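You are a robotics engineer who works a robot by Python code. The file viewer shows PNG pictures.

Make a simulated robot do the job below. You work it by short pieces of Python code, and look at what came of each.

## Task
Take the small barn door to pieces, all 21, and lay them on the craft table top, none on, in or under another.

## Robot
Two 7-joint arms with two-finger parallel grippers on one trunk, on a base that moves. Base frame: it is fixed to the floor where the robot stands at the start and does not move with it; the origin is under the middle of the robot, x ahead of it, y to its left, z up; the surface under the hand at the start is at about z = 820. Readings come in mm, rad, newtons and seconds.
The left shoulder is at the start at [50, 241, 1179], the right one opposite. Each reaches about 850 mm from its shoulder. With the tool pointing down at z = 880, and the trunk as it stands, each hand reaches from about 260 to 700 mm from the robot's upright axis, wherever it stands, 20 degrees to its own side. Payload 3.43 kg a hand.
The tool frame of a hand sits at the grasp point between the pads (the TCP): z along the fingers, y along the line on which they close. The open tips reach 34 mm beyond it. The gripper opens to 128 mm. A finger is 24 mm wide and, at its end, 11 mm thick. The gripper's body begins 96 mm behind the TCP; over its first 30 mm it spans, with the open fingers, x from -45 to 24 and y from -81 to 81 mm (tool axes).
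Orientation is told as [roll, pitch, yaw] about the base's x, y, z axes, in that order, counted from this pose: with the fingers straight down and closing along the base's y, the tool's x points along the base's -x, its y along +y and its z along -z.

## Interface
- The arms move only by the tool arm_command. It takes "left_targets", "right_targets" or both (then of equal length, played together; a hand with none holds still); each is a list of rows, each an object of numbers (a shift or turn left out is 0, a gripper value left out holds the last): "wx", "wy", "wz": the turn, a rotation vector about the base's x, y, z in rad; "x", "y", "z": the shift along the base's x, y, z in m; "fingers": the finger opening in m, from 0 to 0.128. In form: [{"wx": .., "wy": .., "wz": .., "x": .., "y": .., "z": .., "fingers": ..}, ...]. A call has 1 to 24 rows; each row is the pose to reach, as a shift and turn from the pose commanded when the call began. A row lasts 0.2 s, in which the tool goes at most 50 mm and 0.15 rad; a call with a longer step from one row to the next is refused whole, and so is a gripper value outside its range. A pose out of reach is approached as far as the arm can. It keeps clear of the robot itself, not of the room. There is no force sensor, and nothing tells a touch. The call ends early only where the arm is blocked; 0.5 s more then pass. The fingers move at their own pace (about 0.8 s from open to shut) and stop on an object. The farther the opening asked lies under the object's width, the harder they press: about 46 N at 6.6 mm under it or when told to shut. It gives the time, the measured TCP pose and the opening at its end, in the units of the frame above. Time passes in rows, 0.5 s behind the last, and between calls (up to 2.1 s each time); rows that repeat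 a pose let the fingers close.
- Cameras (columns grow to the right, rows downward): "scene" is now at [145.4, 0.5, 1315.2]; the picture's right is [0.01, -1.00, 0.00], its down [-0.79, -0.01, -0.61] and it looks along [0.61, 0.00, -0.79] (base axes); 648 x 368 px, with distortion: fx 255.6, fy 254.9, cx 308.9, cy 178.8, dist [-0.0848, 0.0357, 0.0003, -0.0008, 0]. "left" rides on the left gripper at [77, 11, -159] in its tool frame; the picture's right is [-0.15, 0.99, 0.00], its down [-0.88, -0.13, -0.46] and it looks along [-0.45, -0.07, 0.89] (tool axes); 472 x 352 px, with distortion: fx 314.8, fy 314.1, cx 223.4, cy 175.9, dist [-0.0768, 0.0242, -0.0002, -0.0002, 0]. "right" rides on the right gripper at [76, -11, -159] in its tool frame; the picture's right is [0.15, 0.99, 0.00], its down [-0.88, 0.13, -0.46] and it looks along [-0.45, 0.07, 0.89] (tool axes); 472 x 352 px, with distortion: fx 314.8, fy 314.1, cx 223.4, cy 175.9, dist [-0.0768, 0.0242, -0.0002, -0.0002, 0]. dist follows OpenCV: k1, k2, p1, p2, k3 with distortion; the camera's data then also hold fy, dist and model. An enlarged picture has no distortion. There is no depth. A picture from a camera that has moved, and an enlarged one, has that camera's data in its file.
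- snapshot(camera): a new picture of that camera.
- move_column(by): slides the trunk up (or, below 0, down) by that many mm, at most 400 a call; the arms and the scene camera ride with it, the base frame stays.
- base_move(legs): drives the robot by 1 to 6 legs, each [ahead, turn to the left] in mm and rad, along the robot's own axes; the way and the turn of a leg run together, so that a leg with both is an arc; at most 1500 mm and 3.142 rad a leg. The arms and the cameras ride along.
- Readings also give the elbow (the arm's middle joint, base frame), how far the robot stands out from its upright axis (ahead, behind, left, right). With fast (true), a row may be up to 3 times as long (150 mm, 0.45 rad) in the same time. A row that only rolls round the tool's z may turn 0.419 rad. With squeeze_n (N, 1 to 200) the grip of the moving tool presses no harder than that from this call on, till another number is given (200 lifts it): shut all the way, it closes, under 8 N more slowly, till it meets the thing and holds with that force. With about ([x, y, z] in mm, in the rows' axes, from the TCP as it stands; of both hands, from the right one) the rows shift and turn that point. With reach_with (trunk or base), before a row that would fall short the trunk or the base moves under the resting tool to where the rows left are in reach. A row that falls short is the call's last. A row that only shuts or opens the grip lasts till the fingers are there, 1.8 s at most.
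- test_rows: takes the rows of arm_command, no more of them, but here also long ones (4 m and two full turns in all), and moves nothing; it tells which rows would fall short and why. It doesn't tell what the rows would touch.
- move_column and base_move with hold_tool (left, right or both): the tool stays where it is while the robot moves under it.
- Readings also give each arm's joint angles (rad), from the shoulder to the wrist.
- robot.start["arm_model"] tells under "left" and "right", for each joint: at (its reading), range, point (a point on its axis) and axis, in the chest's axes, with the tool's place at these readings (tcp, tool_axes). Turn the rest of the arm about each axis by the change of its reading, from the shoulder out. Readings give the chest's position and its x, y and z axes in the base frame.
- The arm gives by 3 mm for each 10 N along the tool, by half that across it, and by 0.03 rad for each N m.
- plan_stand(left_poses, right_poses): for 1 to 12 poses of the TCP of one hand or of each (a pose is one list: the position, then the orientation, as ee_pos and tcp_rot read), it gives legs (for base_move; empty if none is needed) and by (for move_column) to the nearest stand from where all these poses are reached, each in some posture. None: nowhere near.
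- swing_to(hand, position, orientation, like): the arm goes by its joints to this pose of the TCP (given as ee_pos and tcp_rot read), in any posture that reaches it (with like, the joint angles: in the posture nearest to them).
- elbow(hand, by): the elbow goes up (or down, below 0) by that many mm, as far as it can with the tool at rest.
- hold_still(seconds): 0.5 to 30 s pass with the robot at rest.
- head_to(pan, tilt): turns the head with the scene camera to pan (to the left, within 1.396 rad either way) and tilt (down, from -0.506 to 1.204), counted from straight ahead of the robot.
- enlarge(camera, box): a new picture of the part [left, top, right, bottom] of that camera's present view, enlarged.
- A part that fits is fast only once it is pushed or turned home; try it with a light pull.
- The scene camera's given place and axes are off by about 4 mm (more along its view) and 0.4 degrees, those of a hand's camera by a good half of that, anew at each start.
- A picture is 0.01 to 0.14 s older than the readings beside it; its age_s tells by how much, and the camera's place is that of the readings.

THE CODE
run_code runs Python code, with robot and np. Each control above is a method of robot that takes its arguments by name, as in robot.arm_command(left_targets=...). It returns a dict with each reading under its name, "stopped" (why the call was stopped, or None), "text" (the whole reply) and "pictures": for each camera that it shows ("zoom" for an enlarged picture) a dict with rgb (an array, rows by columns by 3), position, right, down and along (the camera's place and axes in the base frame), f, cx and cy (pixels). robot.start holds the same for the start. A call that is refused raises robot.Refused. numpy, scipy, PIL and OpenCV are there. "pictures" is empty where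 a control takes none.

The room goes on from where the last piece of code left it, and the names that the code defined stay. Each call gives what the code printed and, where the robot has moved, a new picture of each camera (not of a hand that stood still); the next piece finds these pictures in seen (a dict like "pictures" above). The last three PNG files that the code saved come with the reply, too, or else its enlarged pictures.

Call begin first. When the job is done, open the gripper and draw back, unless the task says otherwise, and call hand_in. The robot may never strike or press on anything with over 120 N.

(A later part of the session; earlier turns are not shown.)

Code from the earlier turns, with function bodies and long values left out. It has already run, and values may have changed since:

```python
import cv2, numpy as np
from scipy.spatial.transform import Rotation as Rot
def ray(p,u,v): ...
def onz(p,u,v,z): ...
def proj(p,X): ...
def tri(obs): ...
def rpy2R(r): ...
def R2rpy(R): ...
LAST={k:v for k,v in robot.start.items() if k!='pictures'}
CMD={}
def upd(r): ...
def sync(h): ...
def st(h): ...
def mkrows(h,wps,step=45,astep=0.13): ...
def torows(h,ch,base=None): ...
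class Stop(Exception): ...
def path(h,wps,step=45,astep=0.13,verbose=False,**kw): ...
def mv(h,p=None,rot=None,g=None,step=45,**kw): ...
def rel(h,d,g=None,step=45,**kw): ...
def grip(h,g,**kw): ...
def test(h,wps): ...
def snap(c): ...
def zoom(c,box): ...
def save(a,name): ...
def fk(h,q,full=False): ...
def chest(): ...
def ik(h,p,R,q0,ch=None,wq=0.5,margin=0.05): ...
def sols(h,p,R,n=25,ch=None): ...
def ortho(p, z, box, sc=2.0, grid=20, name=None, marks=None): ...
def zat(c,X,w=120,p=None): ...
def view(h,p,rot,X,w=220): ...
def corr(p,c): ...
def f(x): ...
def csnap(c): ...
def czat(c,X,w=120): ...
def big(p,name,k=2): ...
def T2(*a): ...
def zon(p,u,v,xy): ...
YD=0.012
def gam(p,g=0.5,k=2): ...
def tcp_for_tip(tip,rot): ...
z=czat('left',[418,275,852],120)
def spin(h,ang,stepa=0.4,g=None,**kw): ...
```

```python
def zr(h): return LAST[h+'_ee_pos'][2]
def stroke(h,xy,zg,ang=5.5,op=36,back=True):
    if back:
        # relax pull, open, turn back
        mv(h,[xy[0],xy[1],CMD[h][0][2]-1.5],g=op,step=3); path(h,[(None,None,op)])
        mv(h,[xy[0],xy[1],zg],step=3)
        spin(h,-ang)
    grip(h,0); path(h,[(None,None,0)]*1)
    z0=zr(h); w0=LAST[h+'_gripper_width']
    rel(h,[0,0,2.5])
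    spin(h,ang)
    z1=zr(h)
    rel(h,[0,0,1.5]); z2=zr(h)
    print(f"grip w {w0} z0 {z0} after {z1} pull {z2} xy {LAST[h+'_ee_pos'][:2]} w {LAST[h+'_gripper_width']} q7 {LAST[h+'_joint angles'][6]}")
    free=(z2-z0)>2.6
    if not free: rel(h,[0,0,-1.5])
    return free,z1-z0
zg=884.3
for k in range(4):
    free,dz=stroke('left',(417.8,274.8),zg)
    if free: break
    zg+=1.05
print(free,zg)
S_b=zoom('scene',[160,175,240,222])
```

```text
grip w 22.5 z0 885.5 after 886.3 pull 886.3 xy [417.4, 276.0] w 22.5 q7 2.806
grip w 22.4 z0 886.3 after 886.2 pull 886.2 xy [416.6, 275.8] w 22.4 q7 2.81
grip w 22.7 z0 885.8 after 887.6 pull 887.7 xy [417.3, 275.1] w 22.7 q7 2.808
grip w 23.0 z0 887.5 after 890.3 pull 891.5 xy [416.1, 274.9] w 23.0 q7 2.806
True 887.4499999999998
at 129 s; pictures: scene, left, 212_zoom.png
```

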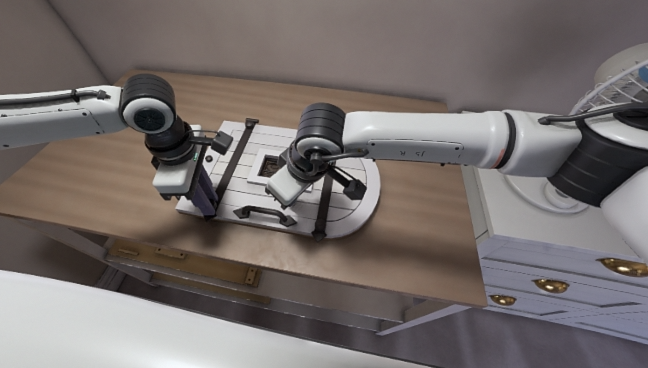

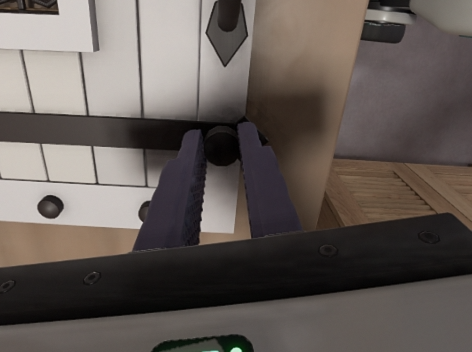

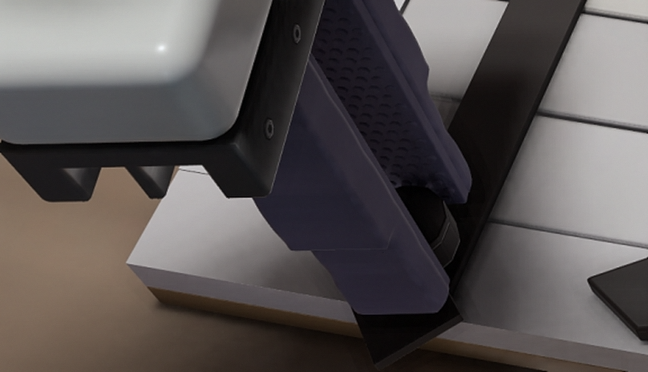

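```python
print(LAST['chest position'],LAST['trunk travel left (down, up)'])
for dz in (4,6,20):
    rel('left',[0,0,dz],step=4); print(st('left'),LAST['right_ee_pos'])
    if CMD['left'][0][2]-zr('left')>3.5: break
S_b=zoom('scene',[150,160,250,222])
```

```text
[47.6, -0.5, 1196.9] [-369.0, 32.0]
left pos [416.4 273.9 895.1] rot [0.0, -0.005, 1.796] w 23.0 (cmd [417.8 274.8 895.4]) [463.9, 106.7, 879.9]
left pos [417.2 274.4 902.3] rot [-0.002, -0.005, 1.796] w 23.0 (cmd [417.8 274.8 901.4]) [463.9, 106.7, 879.9]
left pos [416.3 275.8 921.9] rot [-0.002, -0.005, 1.796] w 23.0 (cmd [417.8 274.8 921.4]) [463.9, 106.7, 879.9]
at 132 s; pictures: scene, left, 217_zoom.png
```

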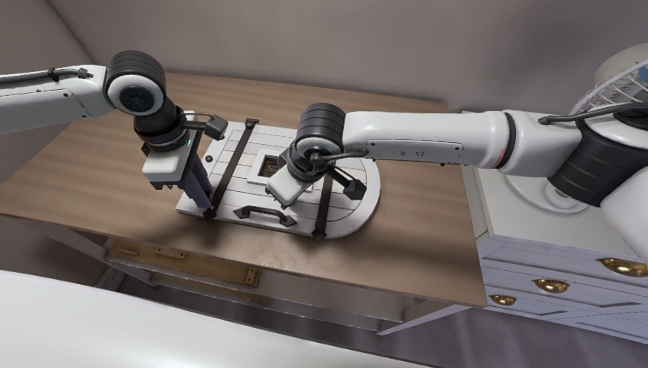

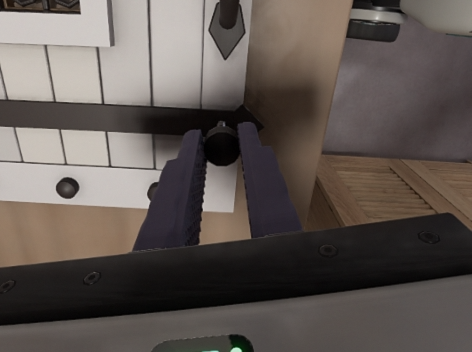

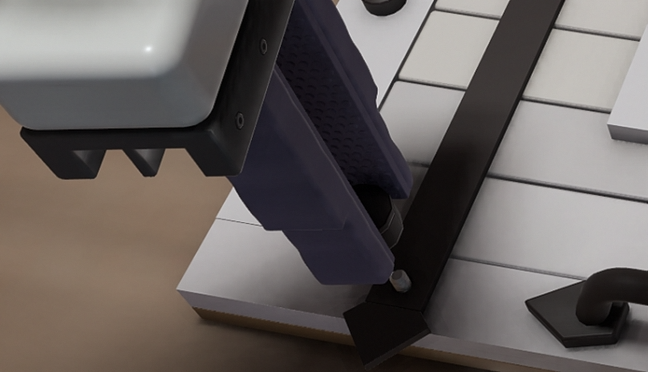

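```python
spin('left',-1.8+YD)
print(test('left',[([352,335,921],[0,0,0]),([352,335,857],None)]))
mv('left',[352,335,921],[0,0,0]); mv('left',[352,335,868],step=20,verbose=True)
def touchdown(h,zmin,step=1.5,thr=2.0):
    off=zr(h)-CMD[h][0][2]; out=[]
    while CMD[h][0][2]-step>=zmin-1e-6:
        rel(h,[0,0,-step]); e=zr(h)-CMD[h][0][2]; out.append((round(CMD[h][0][2],1),zr(h)))
        if len(out)>=3 and out[-3][1]-out[-1][1]<0.8: break
    print('touch',out)
    return zr(h)
mv('left',[352,335,861.5],step=4)
zt=touchdown('left',853)
z=czat('left',[352,335,825],200)
```

```text
every row is in reach
left pos [349.5 334.7 865.9] rot [0.002, -0.001, -0.004] w 23.0 (cmd [352. 335. 868.])
touch [(np.float64(860.0), 859.5), (np.float64(858.5), 858.4), (np.float64(857.0), 856.4), (np.float64(855.5), 855.5), (np.float64(854.0), 855.5)]
at 138 s; pictures: scene, left, 230_zoom.png
```

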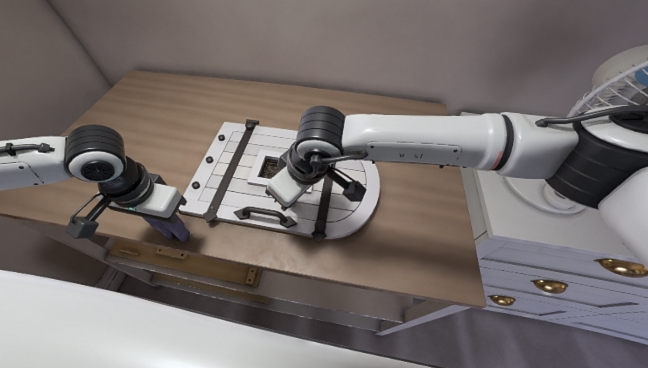

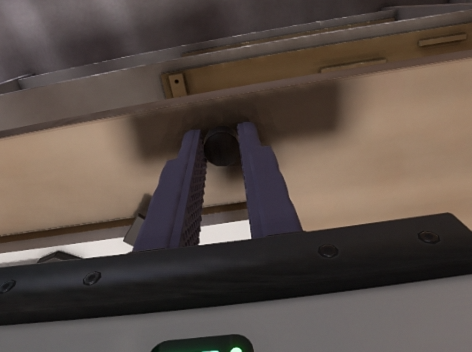

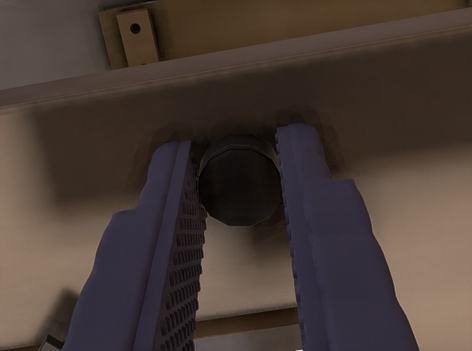

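```python
mv('left',[352,335,855.5],step=3); grip('left',38); path('left',[(None,None,38)])
mv('left',[352,335,880],step=12); mv('left',[360,335,930])
z=czat('left',[352,335,825],200)
print(onz(z,236,175,830))
print(test('left',[([678,278,930],[0,0,0]),([678,278,882],None)]))
mv('left',[678,278,925],[0,0,YD],verbose=True)
N2=czat('left',[678,278,855],110); save(gam(N2,0.6),'a1.png')
print(LAST['text'])
```

```text
[349.1 335.2 830. ]
every row is in reach
left pos [678.3 276.6 927.8] rot [-0.003, 0.003, 0.005] w 37.9 (cmd [678. 278. 925.])
time: 143.2
left_ee_pos: [678.3, 276.6, 927.8]
left_tcp_rot: [-0.003, 0.003, 0.005]
left_gripper_width: 37.9
left_joint angles: [1.454, 0.422, -1.436, 0.737, 1.438, -1.55, 0.314]
left_elbow: [392.4, 348.4, 1168.9]
right_ee_pos: [463.9, 106.8, 879.9]
right_tcp_rot: [-0.003, -0.305, 1.052]
right_gripper_width: 0.1
right_joint angles: [1.433, 0.093, -1.735, 1.63, -1.885, 1.141, -2.583]
right_elbow: [406.4, -249.9, 1154.7]
left joints allow a turn about the tool's z of: [3.316, -2.618]
trunk travel left (down, up): [-373.0, 28.0]
robot x, y, heading: [49.9, -2.3, 0.002]
stands out: [675.0, 280.0, 410.0, 303.0]
chest position: [47.2, 0.1, 1204.6]
chest axes: [[1.0, 0.0001, 0.001], [-0.0001, 1.0, 0.0002], [-0.001, -0.0002, 1.0]]
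head pan, tilt: [0.202, 0.949]
at 143 s; pictures: scene, left, a1.png
```

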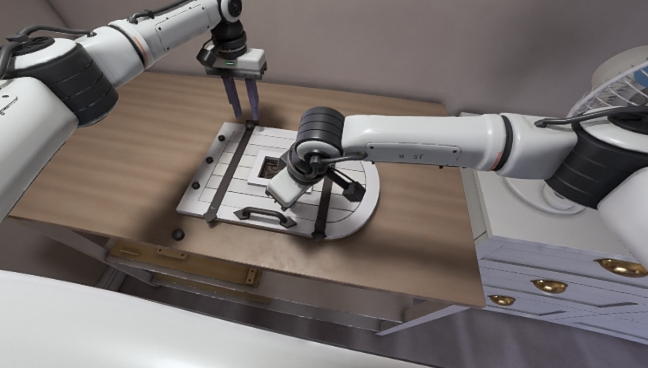

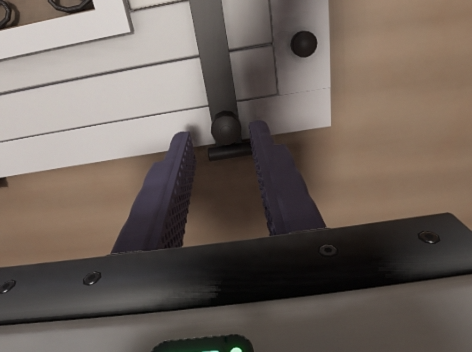

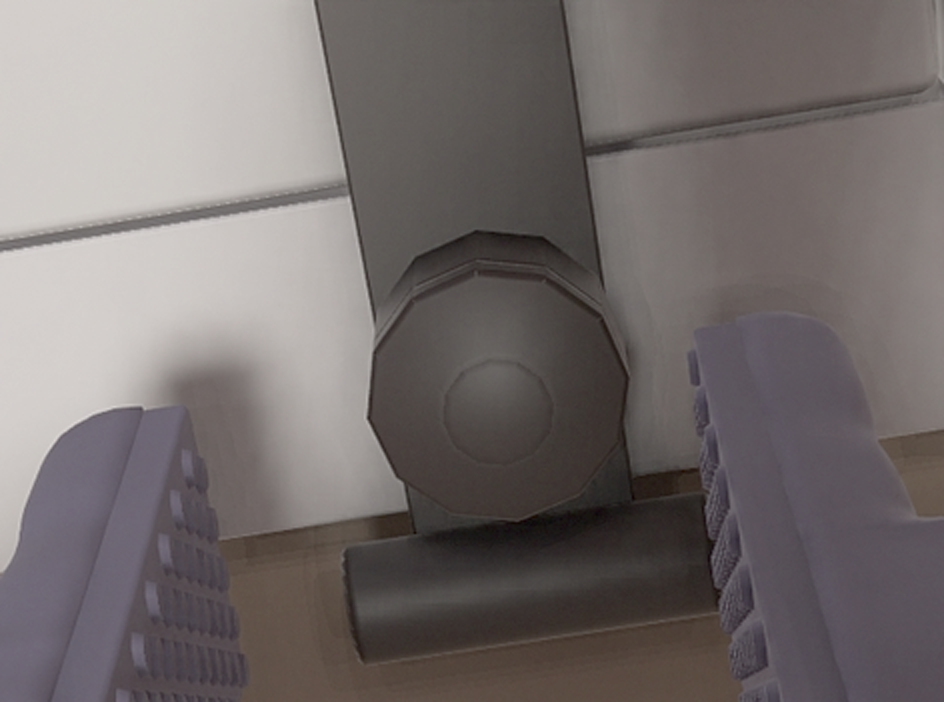

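```python
print(onz(N2,498/2,412/2,860.8))
print(test('left',[([650,380,940],[0,-0.3,-0.7]),([655,370,915],[0,-0.6,-1.2])]))
path('left',[([650,380,940],[0,-0.3,-0.7],100),([655,370,915],[0,-0.6,-1.2])],verbose=True)
N2b=czat('left',[688,278,850],100); save(gam(N2b,0.6),'a1.png')
```

```text
[681.6 279.1 860.8]
every row is in reach
left pos [654.8 370.  914.5] rot [-0.004, -0.604, -1.201] w 99.7 (cmd [655. 370. 915.])
at 146 s; pictures: scene, left, a1.png
```

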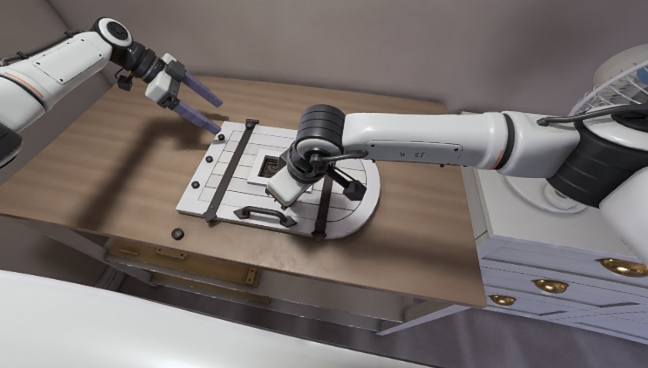

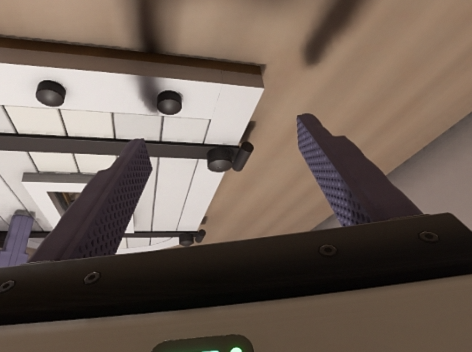

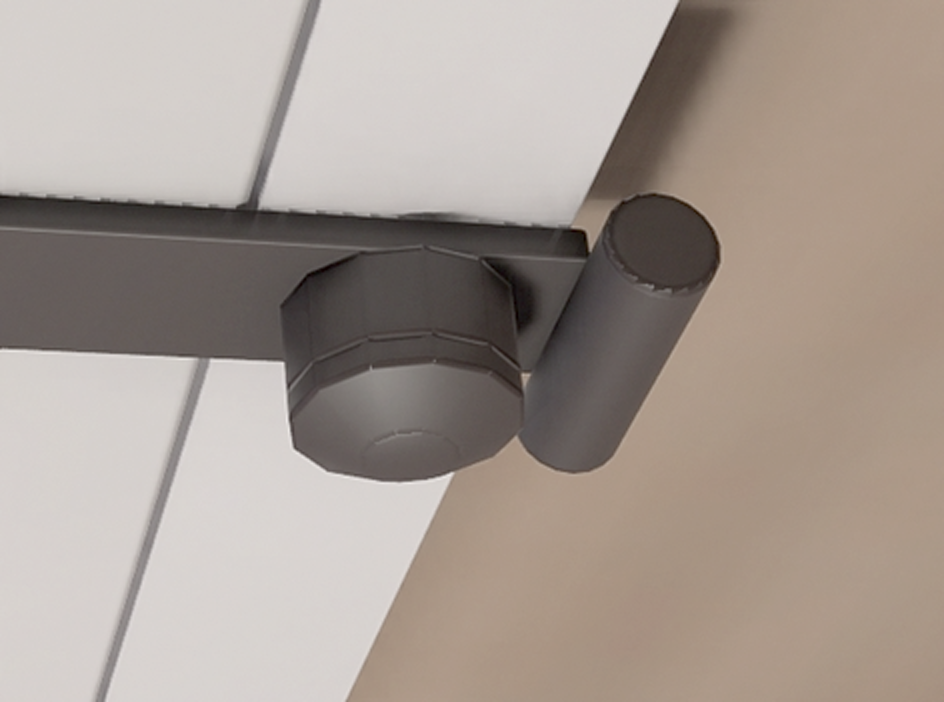

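```python
X,e=T2((N2,498,412),(N2b,409,455)); print('nut top',X,e)
print('barrel end centre',T2((N2,716,553),(N2b,663,243)))
def ony(p,u,v,y):
    o,d=ray(p,u,v); return o+d*(y-o[1])/d[1]
for uv in [(424,247),(428,333),(430,361)]: print(ony(N2b,uv[0]/2,uv[1]/2,X[1]+12))
for uv in [(663,243),(663,195),(663,294),(607,243),(720,243)]: print(ony(N2b,uv[0]/2,uv[1]/2,X[1]+18))
print(T2((N2,632,478),(N2b,573,226)))
```

```text
nut top [680.3 279.2 862.7] [0.6, 0.6]
barrel end centre (array([702.3, 297.3, 848.5]), [0.8, 0.8])
[679.6 291.2 846.4]
[679.1 291.2 856.1]
[679.  291.2 859.2]
[701.6 297.2 848.1]
[702.3 297.2 842.5]
[700.8 297.2 854. ]
[695.9 297.2 848.6]
[707.5 297.2 847.7]
(array([695.9, 290.3, 842.2]), [0.7, 0.7])
at 146 s; pictures: none, as the robot has not moved
```

```python
path('left',[([650,370,945],[0,-0.3,-0.7],38),([680.3,279.0,915],[0,0,0])],verbose=True)
spin('left',-3.0)
mv('left',[680.3,279.0,889.5],step=8,verbose=True); print(LAST['left_joint angles'])
grip('left',0); path('left',[(None,None,0)]); print(st('left'))
ims=[gam(czat('left',[680,279,857],80),k=1)]
spin('left',0.13); print(st('left'));ims.append(gam(czat('left',[680,279,857],80),k=1))
spin('left',0.65); print(st('left'));ims.append(gam(czat('left',[680,279,857],80),k=1))
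spin('left',0.65); print(st('left'));ims.append(gam(czat('left',[680,279,857],80),k=1))
save(np.vstack([np.hstack(ims[:2]),np.hstack(ims[2:])]),'a1.png')
```

```text
left pos [682.1 279.2 914.7] rot [0.001, -0.001, 0.0] w 37.8 (cmd [680.3 279.  915. ])
left pos [679.9 278.3 889.2] rot [0.0, -0.003, -2.999] w 37.8 (cmd [680.3 279.  889.5])
[1.412, 0.394, -1.499, 0.672, 1.473, -1.466, -2.721]
left pos [678.8 279.1 890.1] rot [-0.001, -0.003, -3.001] w 22.7 (cmd [680.3 279.  889.5])
left pos [678.8 278.9 890.1] rot [-0.001, -0.001, -2.875] w 22.7 (cmd [680.3 279.  889.5])
left pos [679.3 278.2 891.4] rot [-0.002, -0.001, -2.221] w 22.7 (cmd [680.3 279.  889.5])
left pos [680.9 278.5 890.2] rot [0.001, -0.002, -1.568] w 22.7 (cmd [680.3 279.  889.5])
at 155 s; pictures: scene, left, a1.png
```

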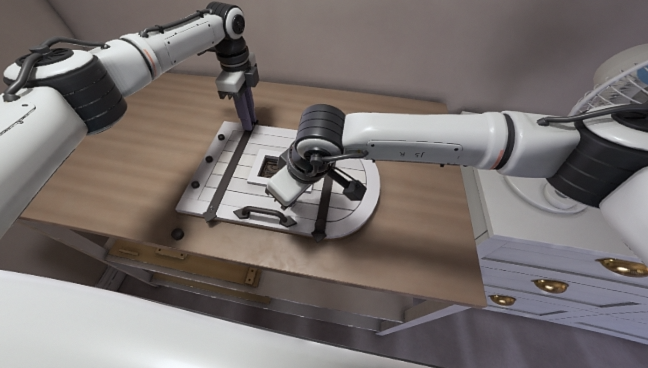

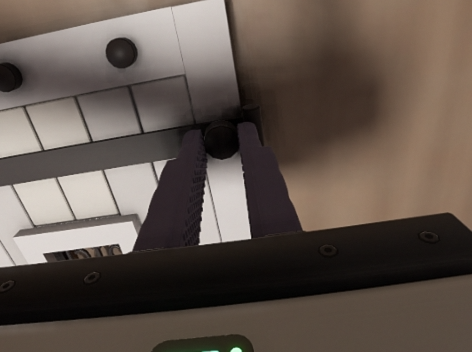

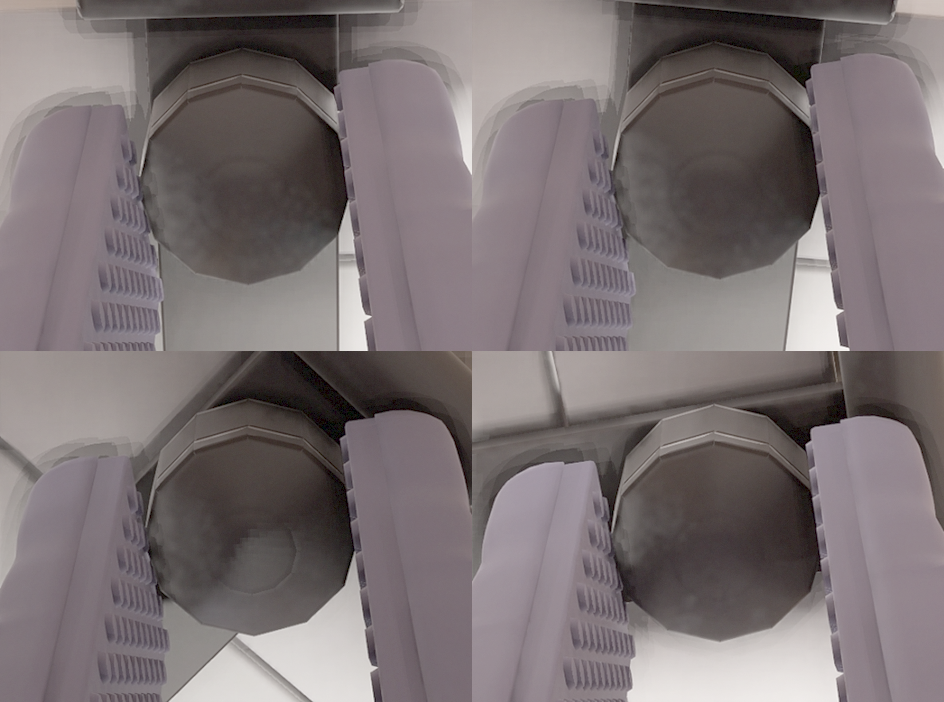

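```python
def unscrew(h,xy,zg,dzg,nmax=7,ang=5.5,first_back=True,zmax=None):
    for k in range(nmax):
        free,dz=stroke(h,xy,zg,ang=ang,back=(k>0 or first_back))
        if free:
            z=zr(h); rel(h,[0,0,2.5],step=3)
            if zr(h)-z>1.4 and CMD[h][0][2]-zr(h)<2.6:
                print('free after',k+1,st(h)); return True,zg
            rel(h,[0,0,-4],step=3)
        zg+=dzg
        if zmax: zg=min(zg,zmax)
    return False,zg
spin('left',2.5+1.57); print(st('left'),LAST['left_joint angles'][6])
print(unscrew('left',(680.2,278.8),889.7,0.3,nmax=6))
```

```text
left pos [678.3 279.4 890.7] rot [-0.003, -0.003, 2.5] w 22.7 (cmd [680.3 279.  889.5]) 2.78
grip w 22.6 z0 889.5 after 890.9 pull 890.9 xy [679.1, 279.3] w 22.6 q7 2.786
grip w 23.0 z0 890.9 after 890.9 pull 890.9 xy [678.8, 280.4] w 23.0 q7 2.793
grip w 22.6 z0 890.9 after 891.7 pull 891.7 xy [679.9, 279.0] w 22.6 q7 2.794
grip w 22.7 z0 891.8 after 893.3 pull 893.9 xy [679.3, 279.1] w 22.7 q7 2.789
grip w 22.8 z0 891.1 after 893.8 pull 894.1 xy [679.6, 279.5] w 22.7 q7 2.789
free after 5 left pos [679.9 277.8 897.9] rot [-0.002, -0.002, 2.5] w 22.7 (cmd [680.2 278.8 897.4])
(True, 890.8999999999999)
at 210 s; pictures: scene, left
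```

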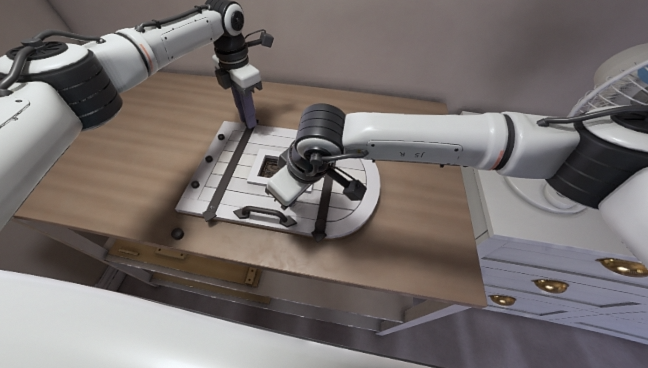

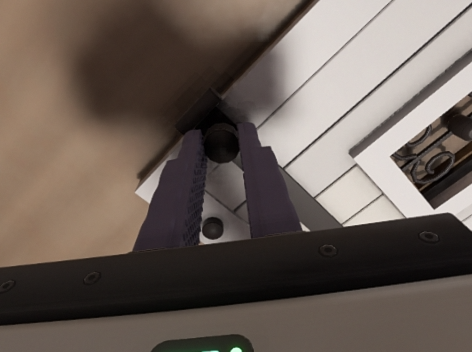

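```python
def liftout(h,steps=(4,6,20),tol=3.5):
    for dz in steps:
        rel(h,[0,0,dz],step=5)
        if CMD[h][0][2]-zr(h)>tol: print('HELD',st(h)); raise Stop('held')
    print('lifted',st(h))
def touchdown(h,zmin,step=1.5):
    out=[(CMD[h][0][2],zr(h))]
    while CMD[h][0][2]-step>=zmin-1e-6:
        rel(h,[0,0,-step]); out.append((CMD[h][0][2],zr(h)))
        if len(out)>=3 and out[-3][1]-out[-1][1]<0.7 and abs(out[-2][1]-out[-1][1])<0.35: break
    print('touch',[(round(float(a),1),b) for a,b in out])
    return zr(h)
def setdown(h,xy,zexp,op,zsafe=925,rot=None):
    mv(h,[xy[0],xy[1],max(zsafe,CMD[h][0][2])],rot)
    mv(h,[xy[0],xy[1],zexp+12],step=22); mv(h,[xy[0],xy[1],zexp+4],step=4)
    zt=touchdown(h,zexp-5)
    mv(h,[xy[0],xy[1],min(zt,CMD[h][0][2]+3)],step=3); grip(h,op); path(h,[(None,None,op)])
    rel(h,[0,0,22],step=11); mv(h,[xy[0],xy[1],zsafe])
liftout('left'); spin('left',-2.5)
setdown('left',(352,285),858,38)
```

```text
lifted left pos [679.3 279.3 928.1] rot [-0.002, -0.002, 2.5] w 22.7 (cmd [680.2 278.8 927.4])
touch [(862.0, 860.7), (860.5, 860.6), (859.0, 860.3)]
at 223 s; pictures: scene, left
```

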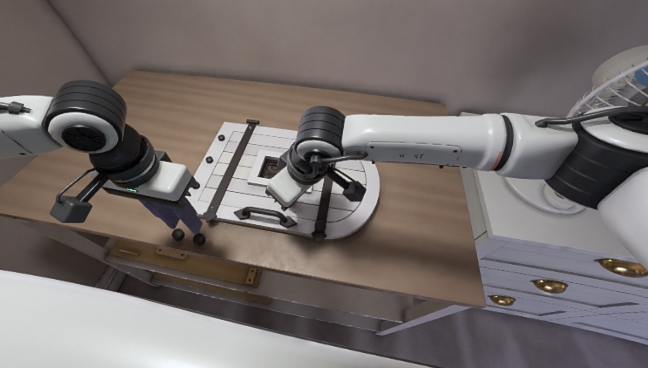

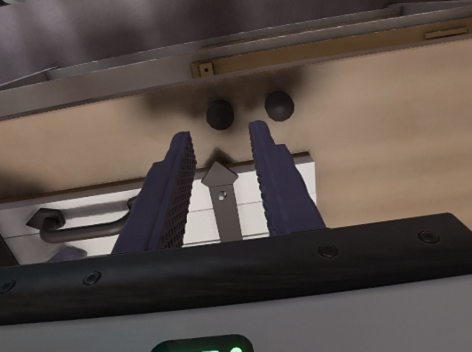

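```python
mv('left',[468.2,340.4,925],[0,0,YD],g=32)
mv('left',[468.2,340.4,890],step=20); mv('left',[468.2,340.4,878],step=5,verbose=True)
grip('left',0); path('left',[(None,None,0)]); print(st('left'))
a=czat('left',[468,340,848],90)
for i in range(3):
    rel('left',[0,0,1.5]); print(st('left'),LAST['right_ee_pos'])
b=czat('left',[468,340,848],90)
save(np.hstack([gam(a,k=1),gam(b,k=1)]),'a1.png')
```

```text
left pos [467.1 338.9 879.2] rot [-0.001, -0.001, 0.012] w 31.6 (cmd [468.2 340.4 878. ])
left pos [467.3 340.1 878.6] rot [-0.001, -0.003, 0.012] w 15.9 (cmd [468.2 340.4 878. ])
left pos [467.3 340.2 878.6] rot [0.002, -0.003, 0.01] w 15.9 (cmd [468.2 340.4 879.5]) [463.8, 106.8, 879.9]
left pos [467.3 340.2 878.7] rot [0.0, -0.003, 0.01] w 16.0 (cmd [468.2 340.4 881. ]) [463.8, 106.8, 879.9]
left pos [467.3 340.2 878.9] rot [0.0, -0.003, 0.01] w 16.0 (cmd [468.2 340.4 882.5]) [463.8, 106.8, 879.9]
at 228 s; pictures: scene, left, a1.png
```

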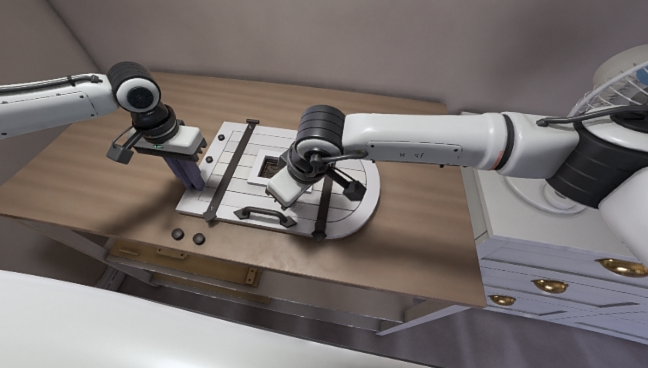

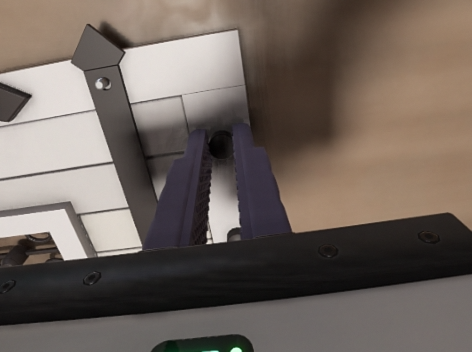

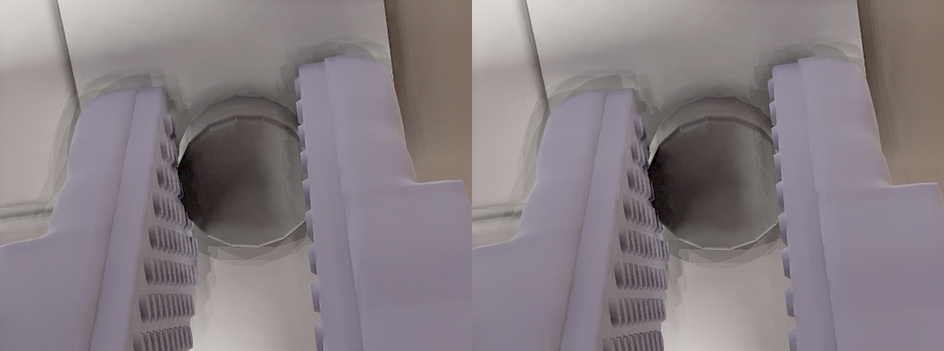

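```python
mv('left',[468.2,340.4,879.0],step=4)
ims=[gam(czat('left',[468,340,848],80),k=1)]
for a in (0.1,0.1,0.5):
    spin('left',a,stepa=0.1); print(R2rpy(CMD['left'][1])[2].round(3),st('left'))
    ims.append(gam(czat('left',[468,340,848],80),k=1))
save(np.vstack([np.hstack(ims[:2]),np.hstack(ims[2:])]),'a1.png')
```

```text
0.112 left pos [467.  339.6 880. ] rot [-0.002, -0.002, 0.113] w 16.0 (cmd [468.2 340.4 879. ])
0.212 left pos [467.  339.5 879.7] rot [0.001, -0.005, 0.206] w 16.0 (cmd [468.2 340.4 879. ])
0.712 left pos [467.8 340.5 879.4] rot [0.002, -0.001, 0.71] w 16.0 (cmd [468.2 340.4 879. ])
at 232 s; pictures: scene, left, a1.png
```

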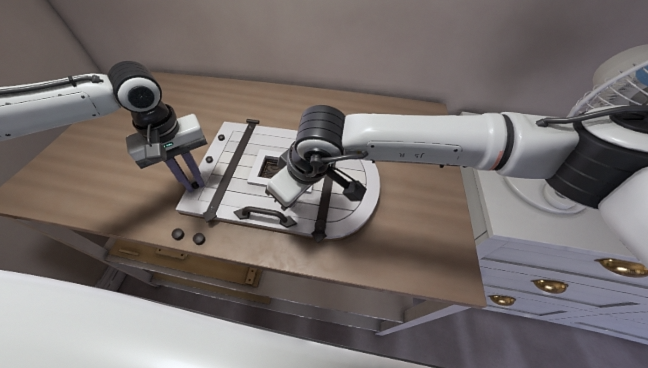

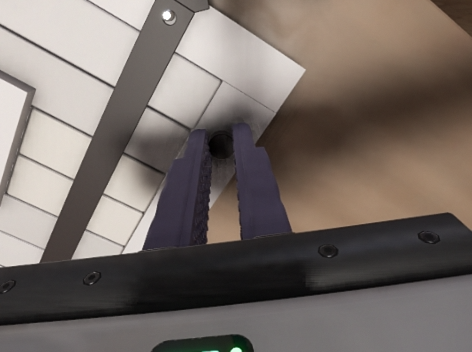

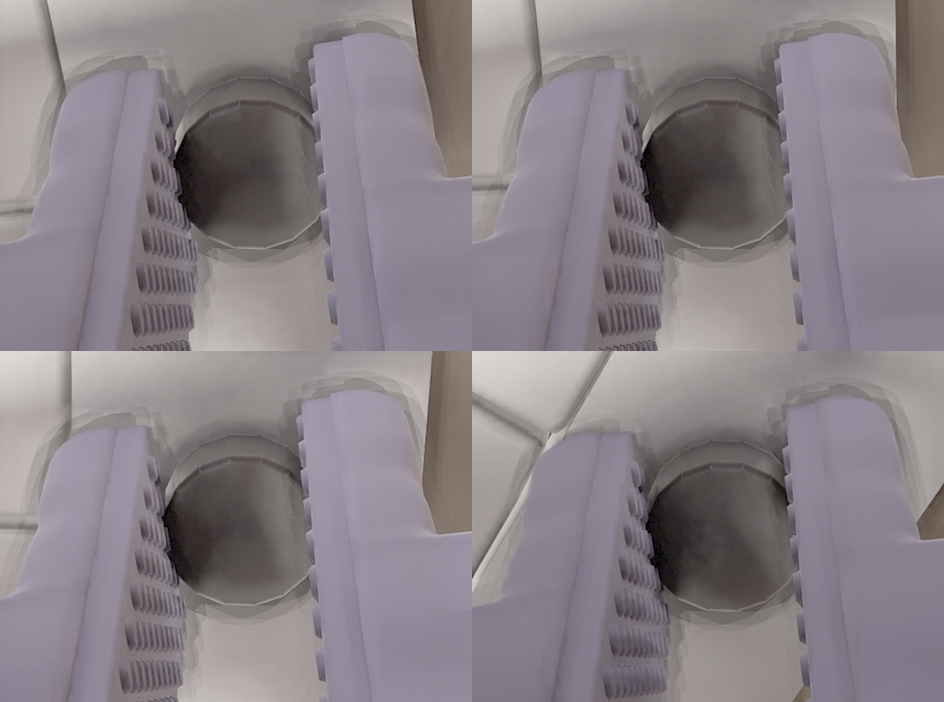

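```python
q7=LAST['left_joint angles'][6]; print(q7)
rel('left',[0,0,2]); spin('left',2.8-q7); print(st('left'))
for k in range(2):
    print(stroke('left',(468.0,340.2),878.3+0.5*k,op=30))
a=czat('left',[468,340,848],90); save(gam(a),'a1.png')
```

```text
1.422
left pos [468.1 340.7 880.2] rot [0.0, -0.005, 2.093] w 16.0 (cmd [468.2 340.4 881. ])
grip w 16.5 z0 877.3 after 880.7 pull 881.8 xy [468.5, 340.5] w 16.5 q7 2.798
(True, 3.400000000000091)
grip w 15.9 z0 877.5 after 882.6 pull 883.3 xy [467.2, 339.3] w 15.9 q7 2.803
(True, 5.100000000000023)
at 253 s; pictures: scene, left, a1.png
```

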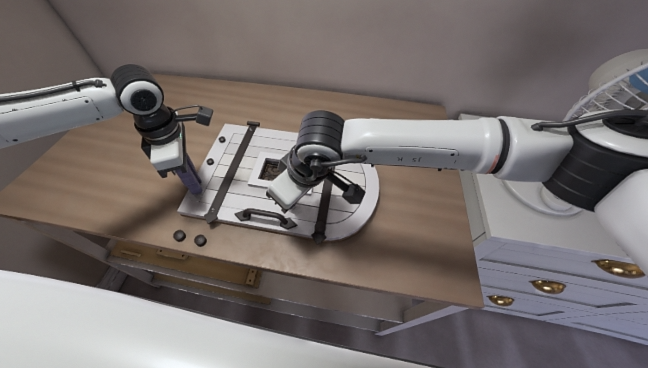

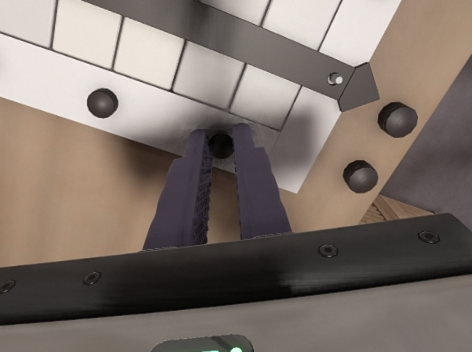

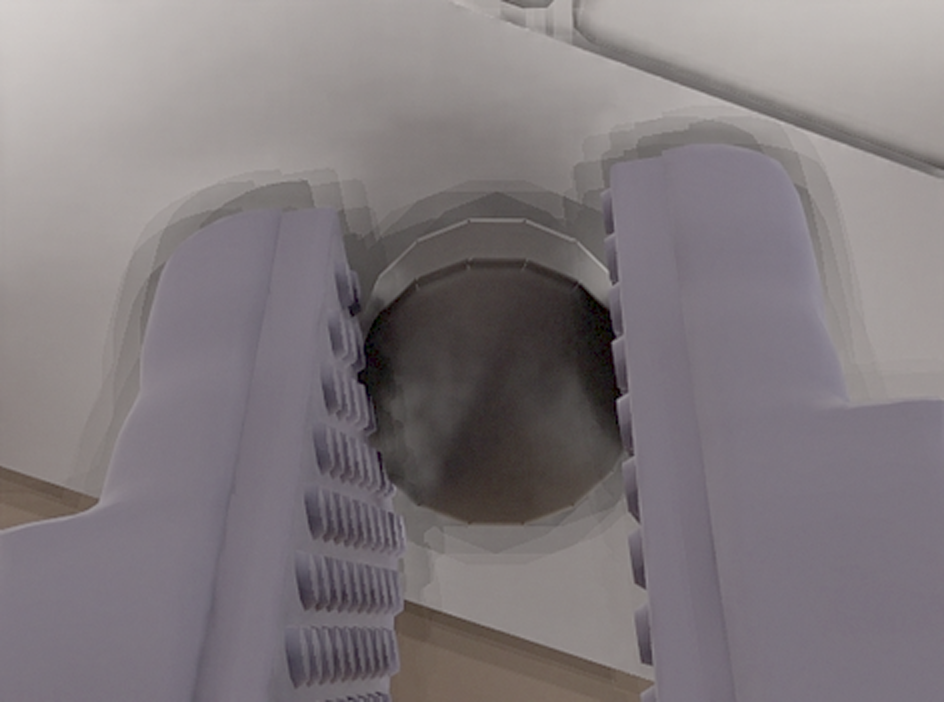

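```python
for i in range(6):
    rel('left',[0,0,2.5],step=3); print(st('left'))
    if CMD['left'][0][2]-zr('left')>3.5: break
S_b=zoom('scene',[150,150,250,212])
```

```text
left pos [467.4 341.4 885.4] rot [-0.003, -0.004, 2.09] w 15.9 (cmd [468.  340.2 885.3])
left pos [467.2 341.6 887.2] rot [-0.002, -0.004, 2.09] w 15.9 (cmd [468.  340.2 887.8])
left pos [466.8 340.4 890.7] rot [-0.003, -0.004, 2.09] w 16.0 (cmd [468.  340.2 890.3])
left pos [468.  339.8 892.7] rot [-0.002, -0.004, 2.09] w 16.0 (cmd [468.  340.2 892.8])
left pos [467.7 340.3 893.8] rot [-0.002, -0.004, 2.09] w 16.0 (cmd [468.  340.2 895.3])
left pos [467.3 340.9 897.3] rot [-0.002, -0.004, 2.09] w 16.0 (cmd [468.  340.2 897.8])
at 257 s; pictures: scene, left, 388_zoom.png
```

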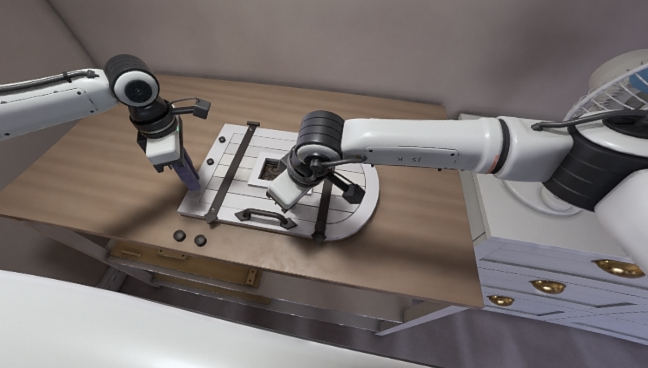

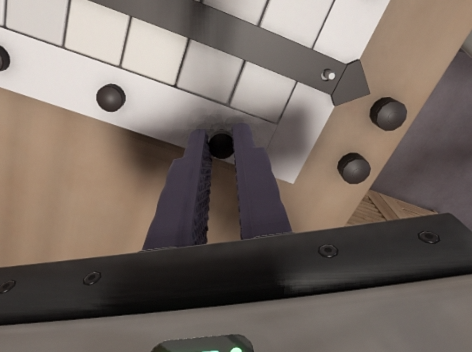

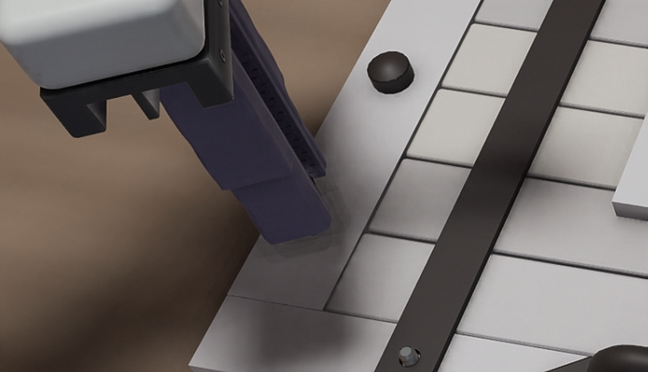

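```python
liftout('left',(10,25)); spin('left',-2.09+0.5)
S_b=zat('scene',[468,340,880],90)
z=czat('left',[468,340,860],150)
print(st('left'))
```

```text
lifted left pos [466.8 341.3 933.4] rot [-0.003, -0.004, 2.09] w 16.0 (cmd [468.  340.2 932.8])
left pos [467.1 339.6 932.8] rot [0.0, -0.001, 0.503] w 16.0 (cmd [468.  340.2 932.8])
at 260 s; pictures: scene, left, 394_zoom.png, 396_zoom.png
```

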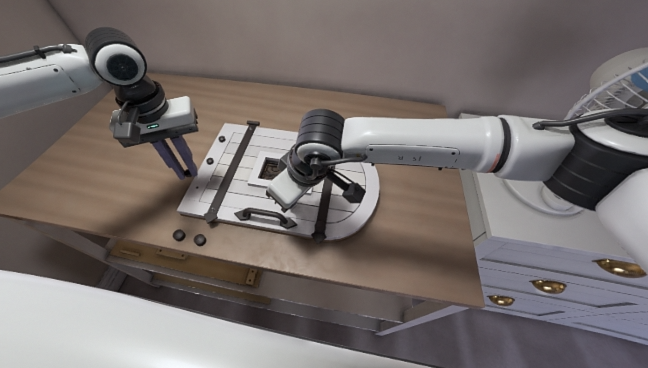

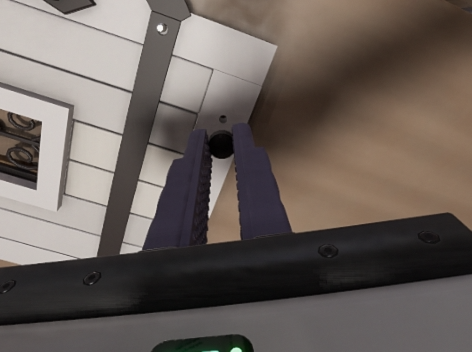

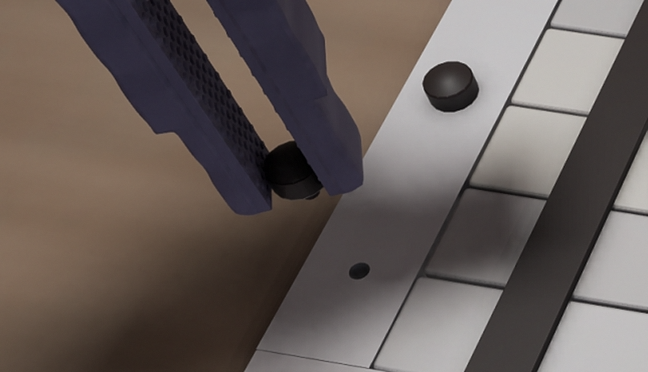

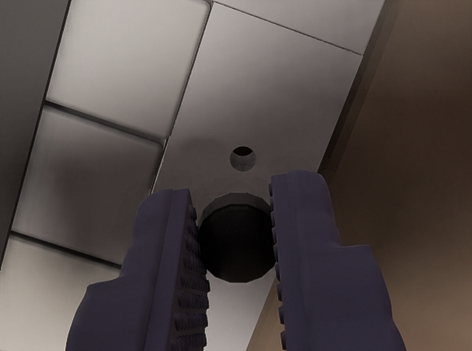

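```python
mv('left',[450,400,960],[-0.7,0,0],verbose=True)
tip=CMD['left'][0]+CMD['left'][1][:,2]*38
S_b=zat('scene',tip,60); save(gam(S_b,0.6,1.5),'a1.png')
print(proj(S_b,[CMD['left'][0]+CMD['left'][1][:,2]*k for k in (34,44,54)])*1.5)
```

```text
left pos [449.1 400.6 960.3] rot [-0.696, -0.001, -0.002] w 15.9 (cmd [450. 400. 960.])
[[469.8 271.7]
 [539.5 314.4]
 [607.7 356.2]]
at 262 s; pictures: scene, left, a1.png
```

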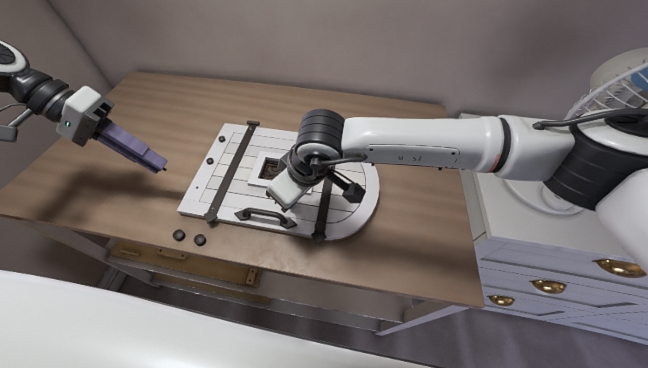

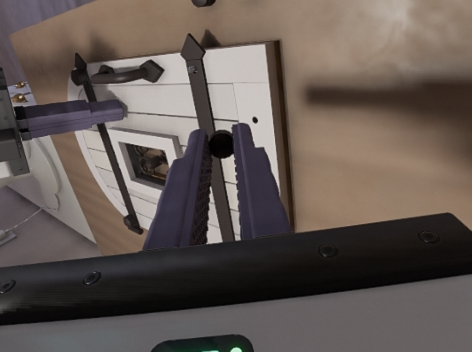

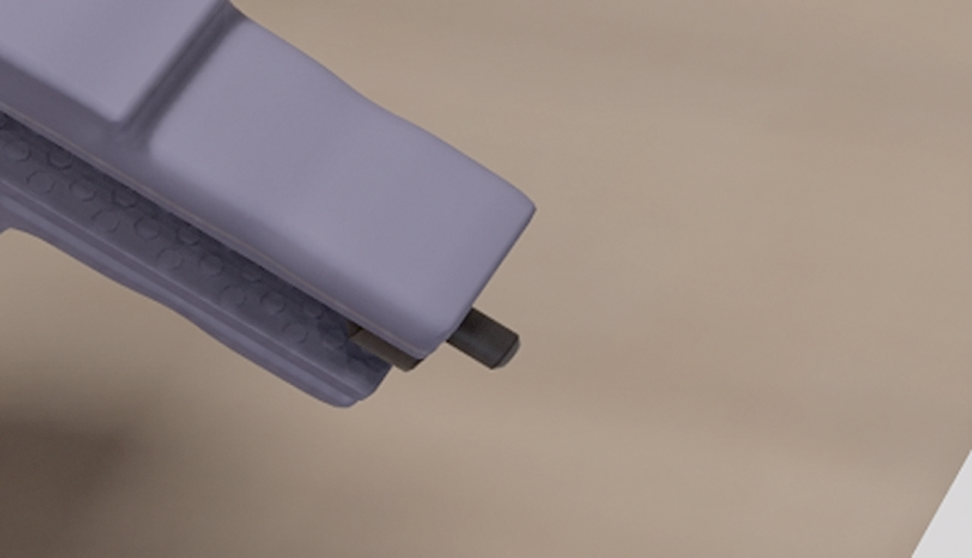

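```python
TP=[0,-0.87,0]
print(test('left',[([560,350,970],[0,0,0]),([770,320,930],TP),([770,320,850],None)]))
path('left',[([560,350,970],[0,0,0]),([770,320,930],TP)],verbose=True)
mv('left',[770,320,866],step=20); mv('left',[770,320,856],step=5,verbose=True)
print(LAST['left_joint angles'],LAST['left_elbow'])
```

```text
every row is in reach
left pos [769.2 320.2 929.4] rot [0.011, -0.872, -0.007] w 16.0 (cmd [770. 320. 930.])
left pos [770.8 318.9 857.1] rot [0.008, -0.87, -0.005] w 16.0 (cmd [770. 320. 856.])
[1.119, 0.702, -1.438, 1.14, 0.646, -0.572, 0.894] [326.0, 428.1, 1098.9]
at 267 s; pictures: scene, left
```

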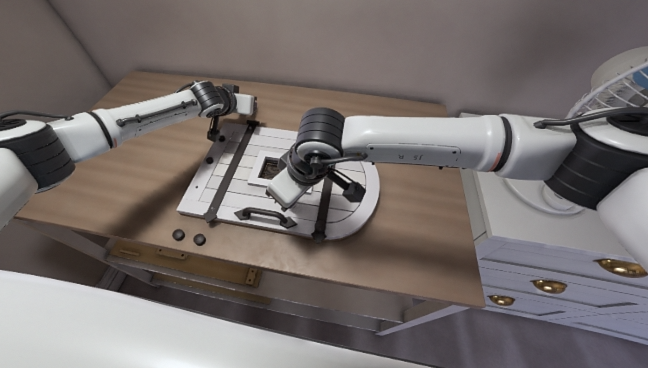

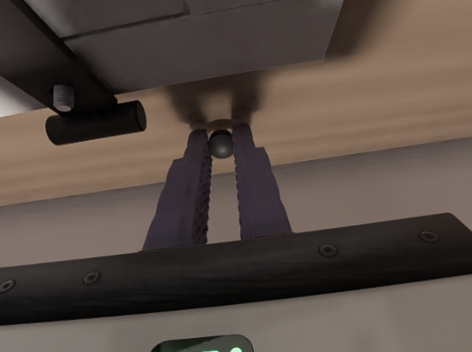

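```python
zt=touchdown('left',849,step=1.3)
mv('left',[770,320,max(CMD['left'][0][2],min(zt-0.5,CMD['left'][0][2]+2))],step=3)
tipw=lambda h,k=34: CMD[h][0]+CMD[h][1][:,2]*k
a=czat('left',tipw('left'),90)
grip('left',21); path('left',[(None,None,21)]*5); print(st('left'))
b=czat('left',tipw('left'),90)
save(np.hstack([gam(a,0.7,k=1),gam(b,0.7,k=1)]),'a1.png')
```

```text
touch [(856.0, 857.1), (854.7, 854.5), (853.4, 854.4), (852.1, 852.0), (850.8, 851.6), (849.5, 851.5)]
left pos [770.  320.3 851. ] rot [0.002, -0.872, 0.0] w 20.9 (cmd [770. 320. 851.])
at 272 s; pictures: scene, left, a1.png
```

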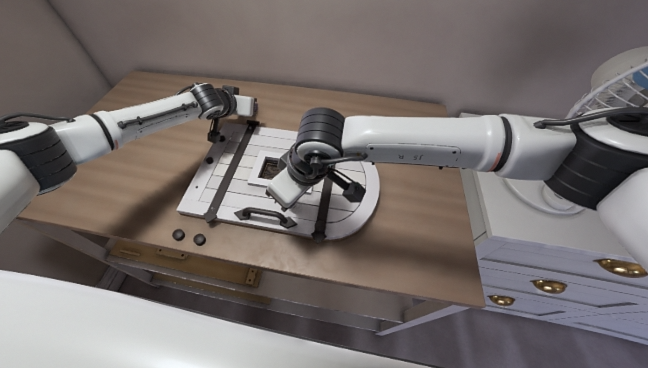

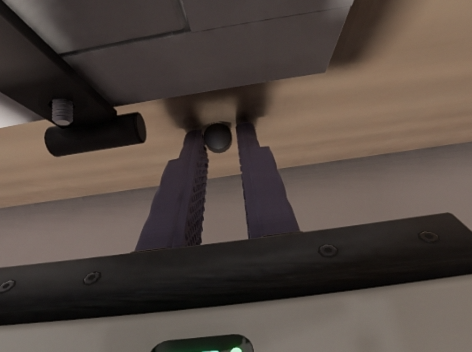

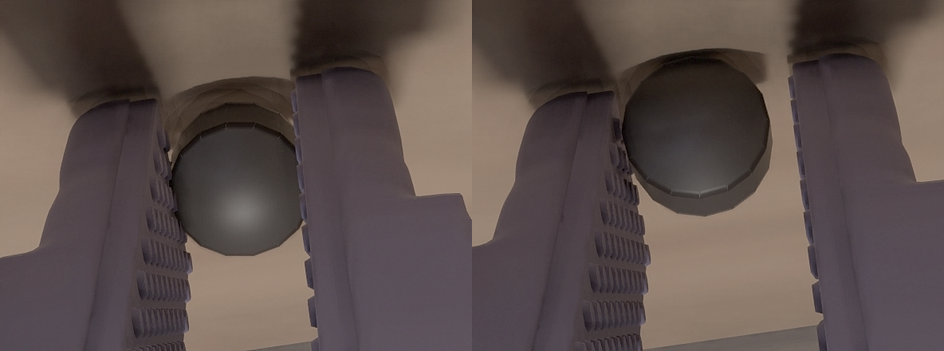

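```python
rel('left',[0,0,1]); grip('left',34); path('left',[(None,None,34)]*5)
a=czat('left',tipw('left'),110)
rel('left',[0,0,25],step=8); mv('left',[770,320,920])
b=czat('left',[790,320,828],110); upd(robot.hold_still(seconds=3)); c=czat('left',[790,320,828],110)
save(np.hstack([gam(a,0.7,k=1),gam(b,0.7,k=1),gam(c,0.7,k=1)]),'a1.png')
```

```text
at 279 s; pictures: scene, left, a1.png
```

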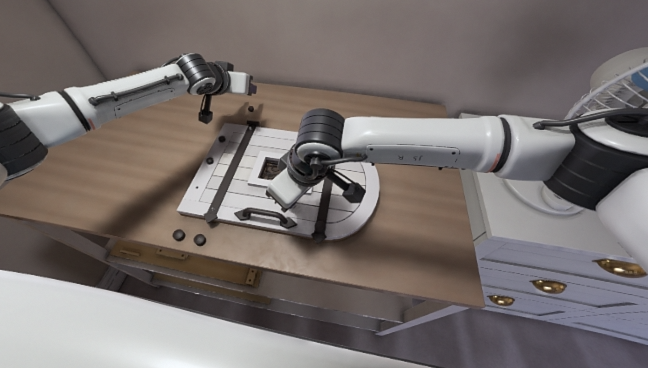

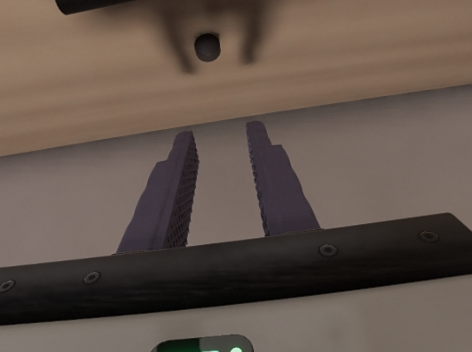

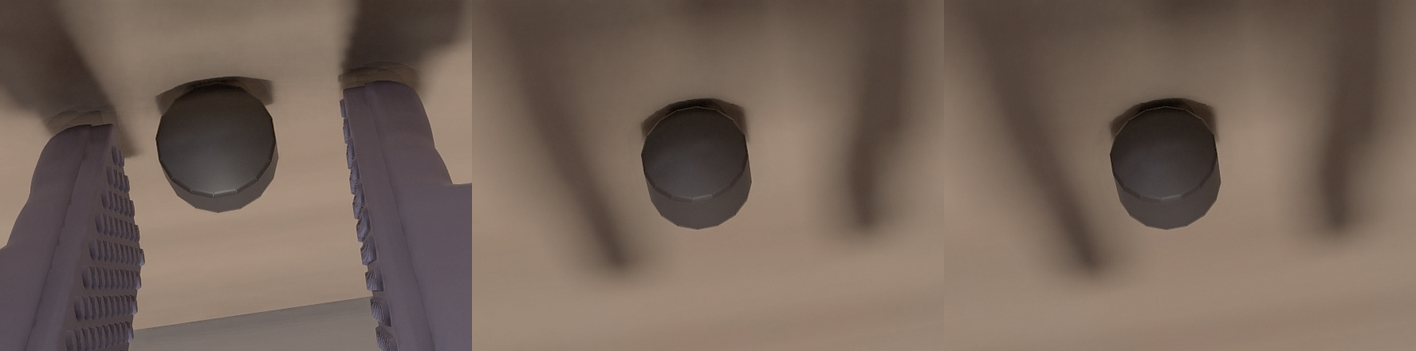

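```python
def blob(h,X,z,rad=16,thr=0.55,w=110):
    a=czat(h,X,w); box=(X[0]-rad,X[0]+rad,X[1]-rad,X[1]+rad)
    im=ortho(a,z,box,6).astype(float).mean(2)
    bg=np.percentile(im,85); m=(im<thr*bg).astype(np.uint8)
    m=cv2.morphologyEx(m,cv2.MORPH_CLOSE,np.ones((9,9),np.uint8))
    cs,_=cv2.findContours(m,cv2.RETR_EXTERNAL,cv2.CHAIN_APPROX_NONE)
    c=max(cs,key=cv2.contourArea); M=cv2.moments(cv2.convexHull(c)); u,v=M['m10']/M['m00'],M['m01']/M['m00']
    P=np.array([box[1]-(v+.5)/6,box[3]-(u+.5)/6]); ortho(a,z,box,10,grid=5,name='o.png',marks=[P])
    print('blob',P,'dia',round(2*np.sqrt(M['m00']/np.pi)/6,1)); return P
def pulltack(xy):
    mv('left',[xy[0],xy[1],890],[0,0,-0.6],g=30,step=25); mv('left',[xy[0],xy[1],878],step=5)
    grip('left',0); path('left',[(None,None,0)]); print(st('left')); z0=zr('left')
    rel('left',[0,0,3.5]); spin('left',1.2,stepa=0.25); print(st('left'))
    for i in range(8):
        if CMD['left'][0][2]-zr('left')<4: rel('left',[0,0,2])
        spin('left',-0.6 if i%2==0 else 0.6,stepa=0.25); print(st('left'))
        if zr('left')>z0+7 and CMD['left'][0][2]-zr('left')<2: break
    liftout('left',(4,5,5,25))
path('left',[([640,340,960],[0,-0.3,0]),([560,341,925],[0,0,0],50)])
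P=blob('left',[548.2,341.5,846.5],846.5)
if np.linalg.norm(P-[548.2,341.5])<3: pulltack((P+[548.2,341.5])/2)
```

```text
blob [553.8 342. ] dia 27.5
at 281 s; pictures: scene, left, o.png
```

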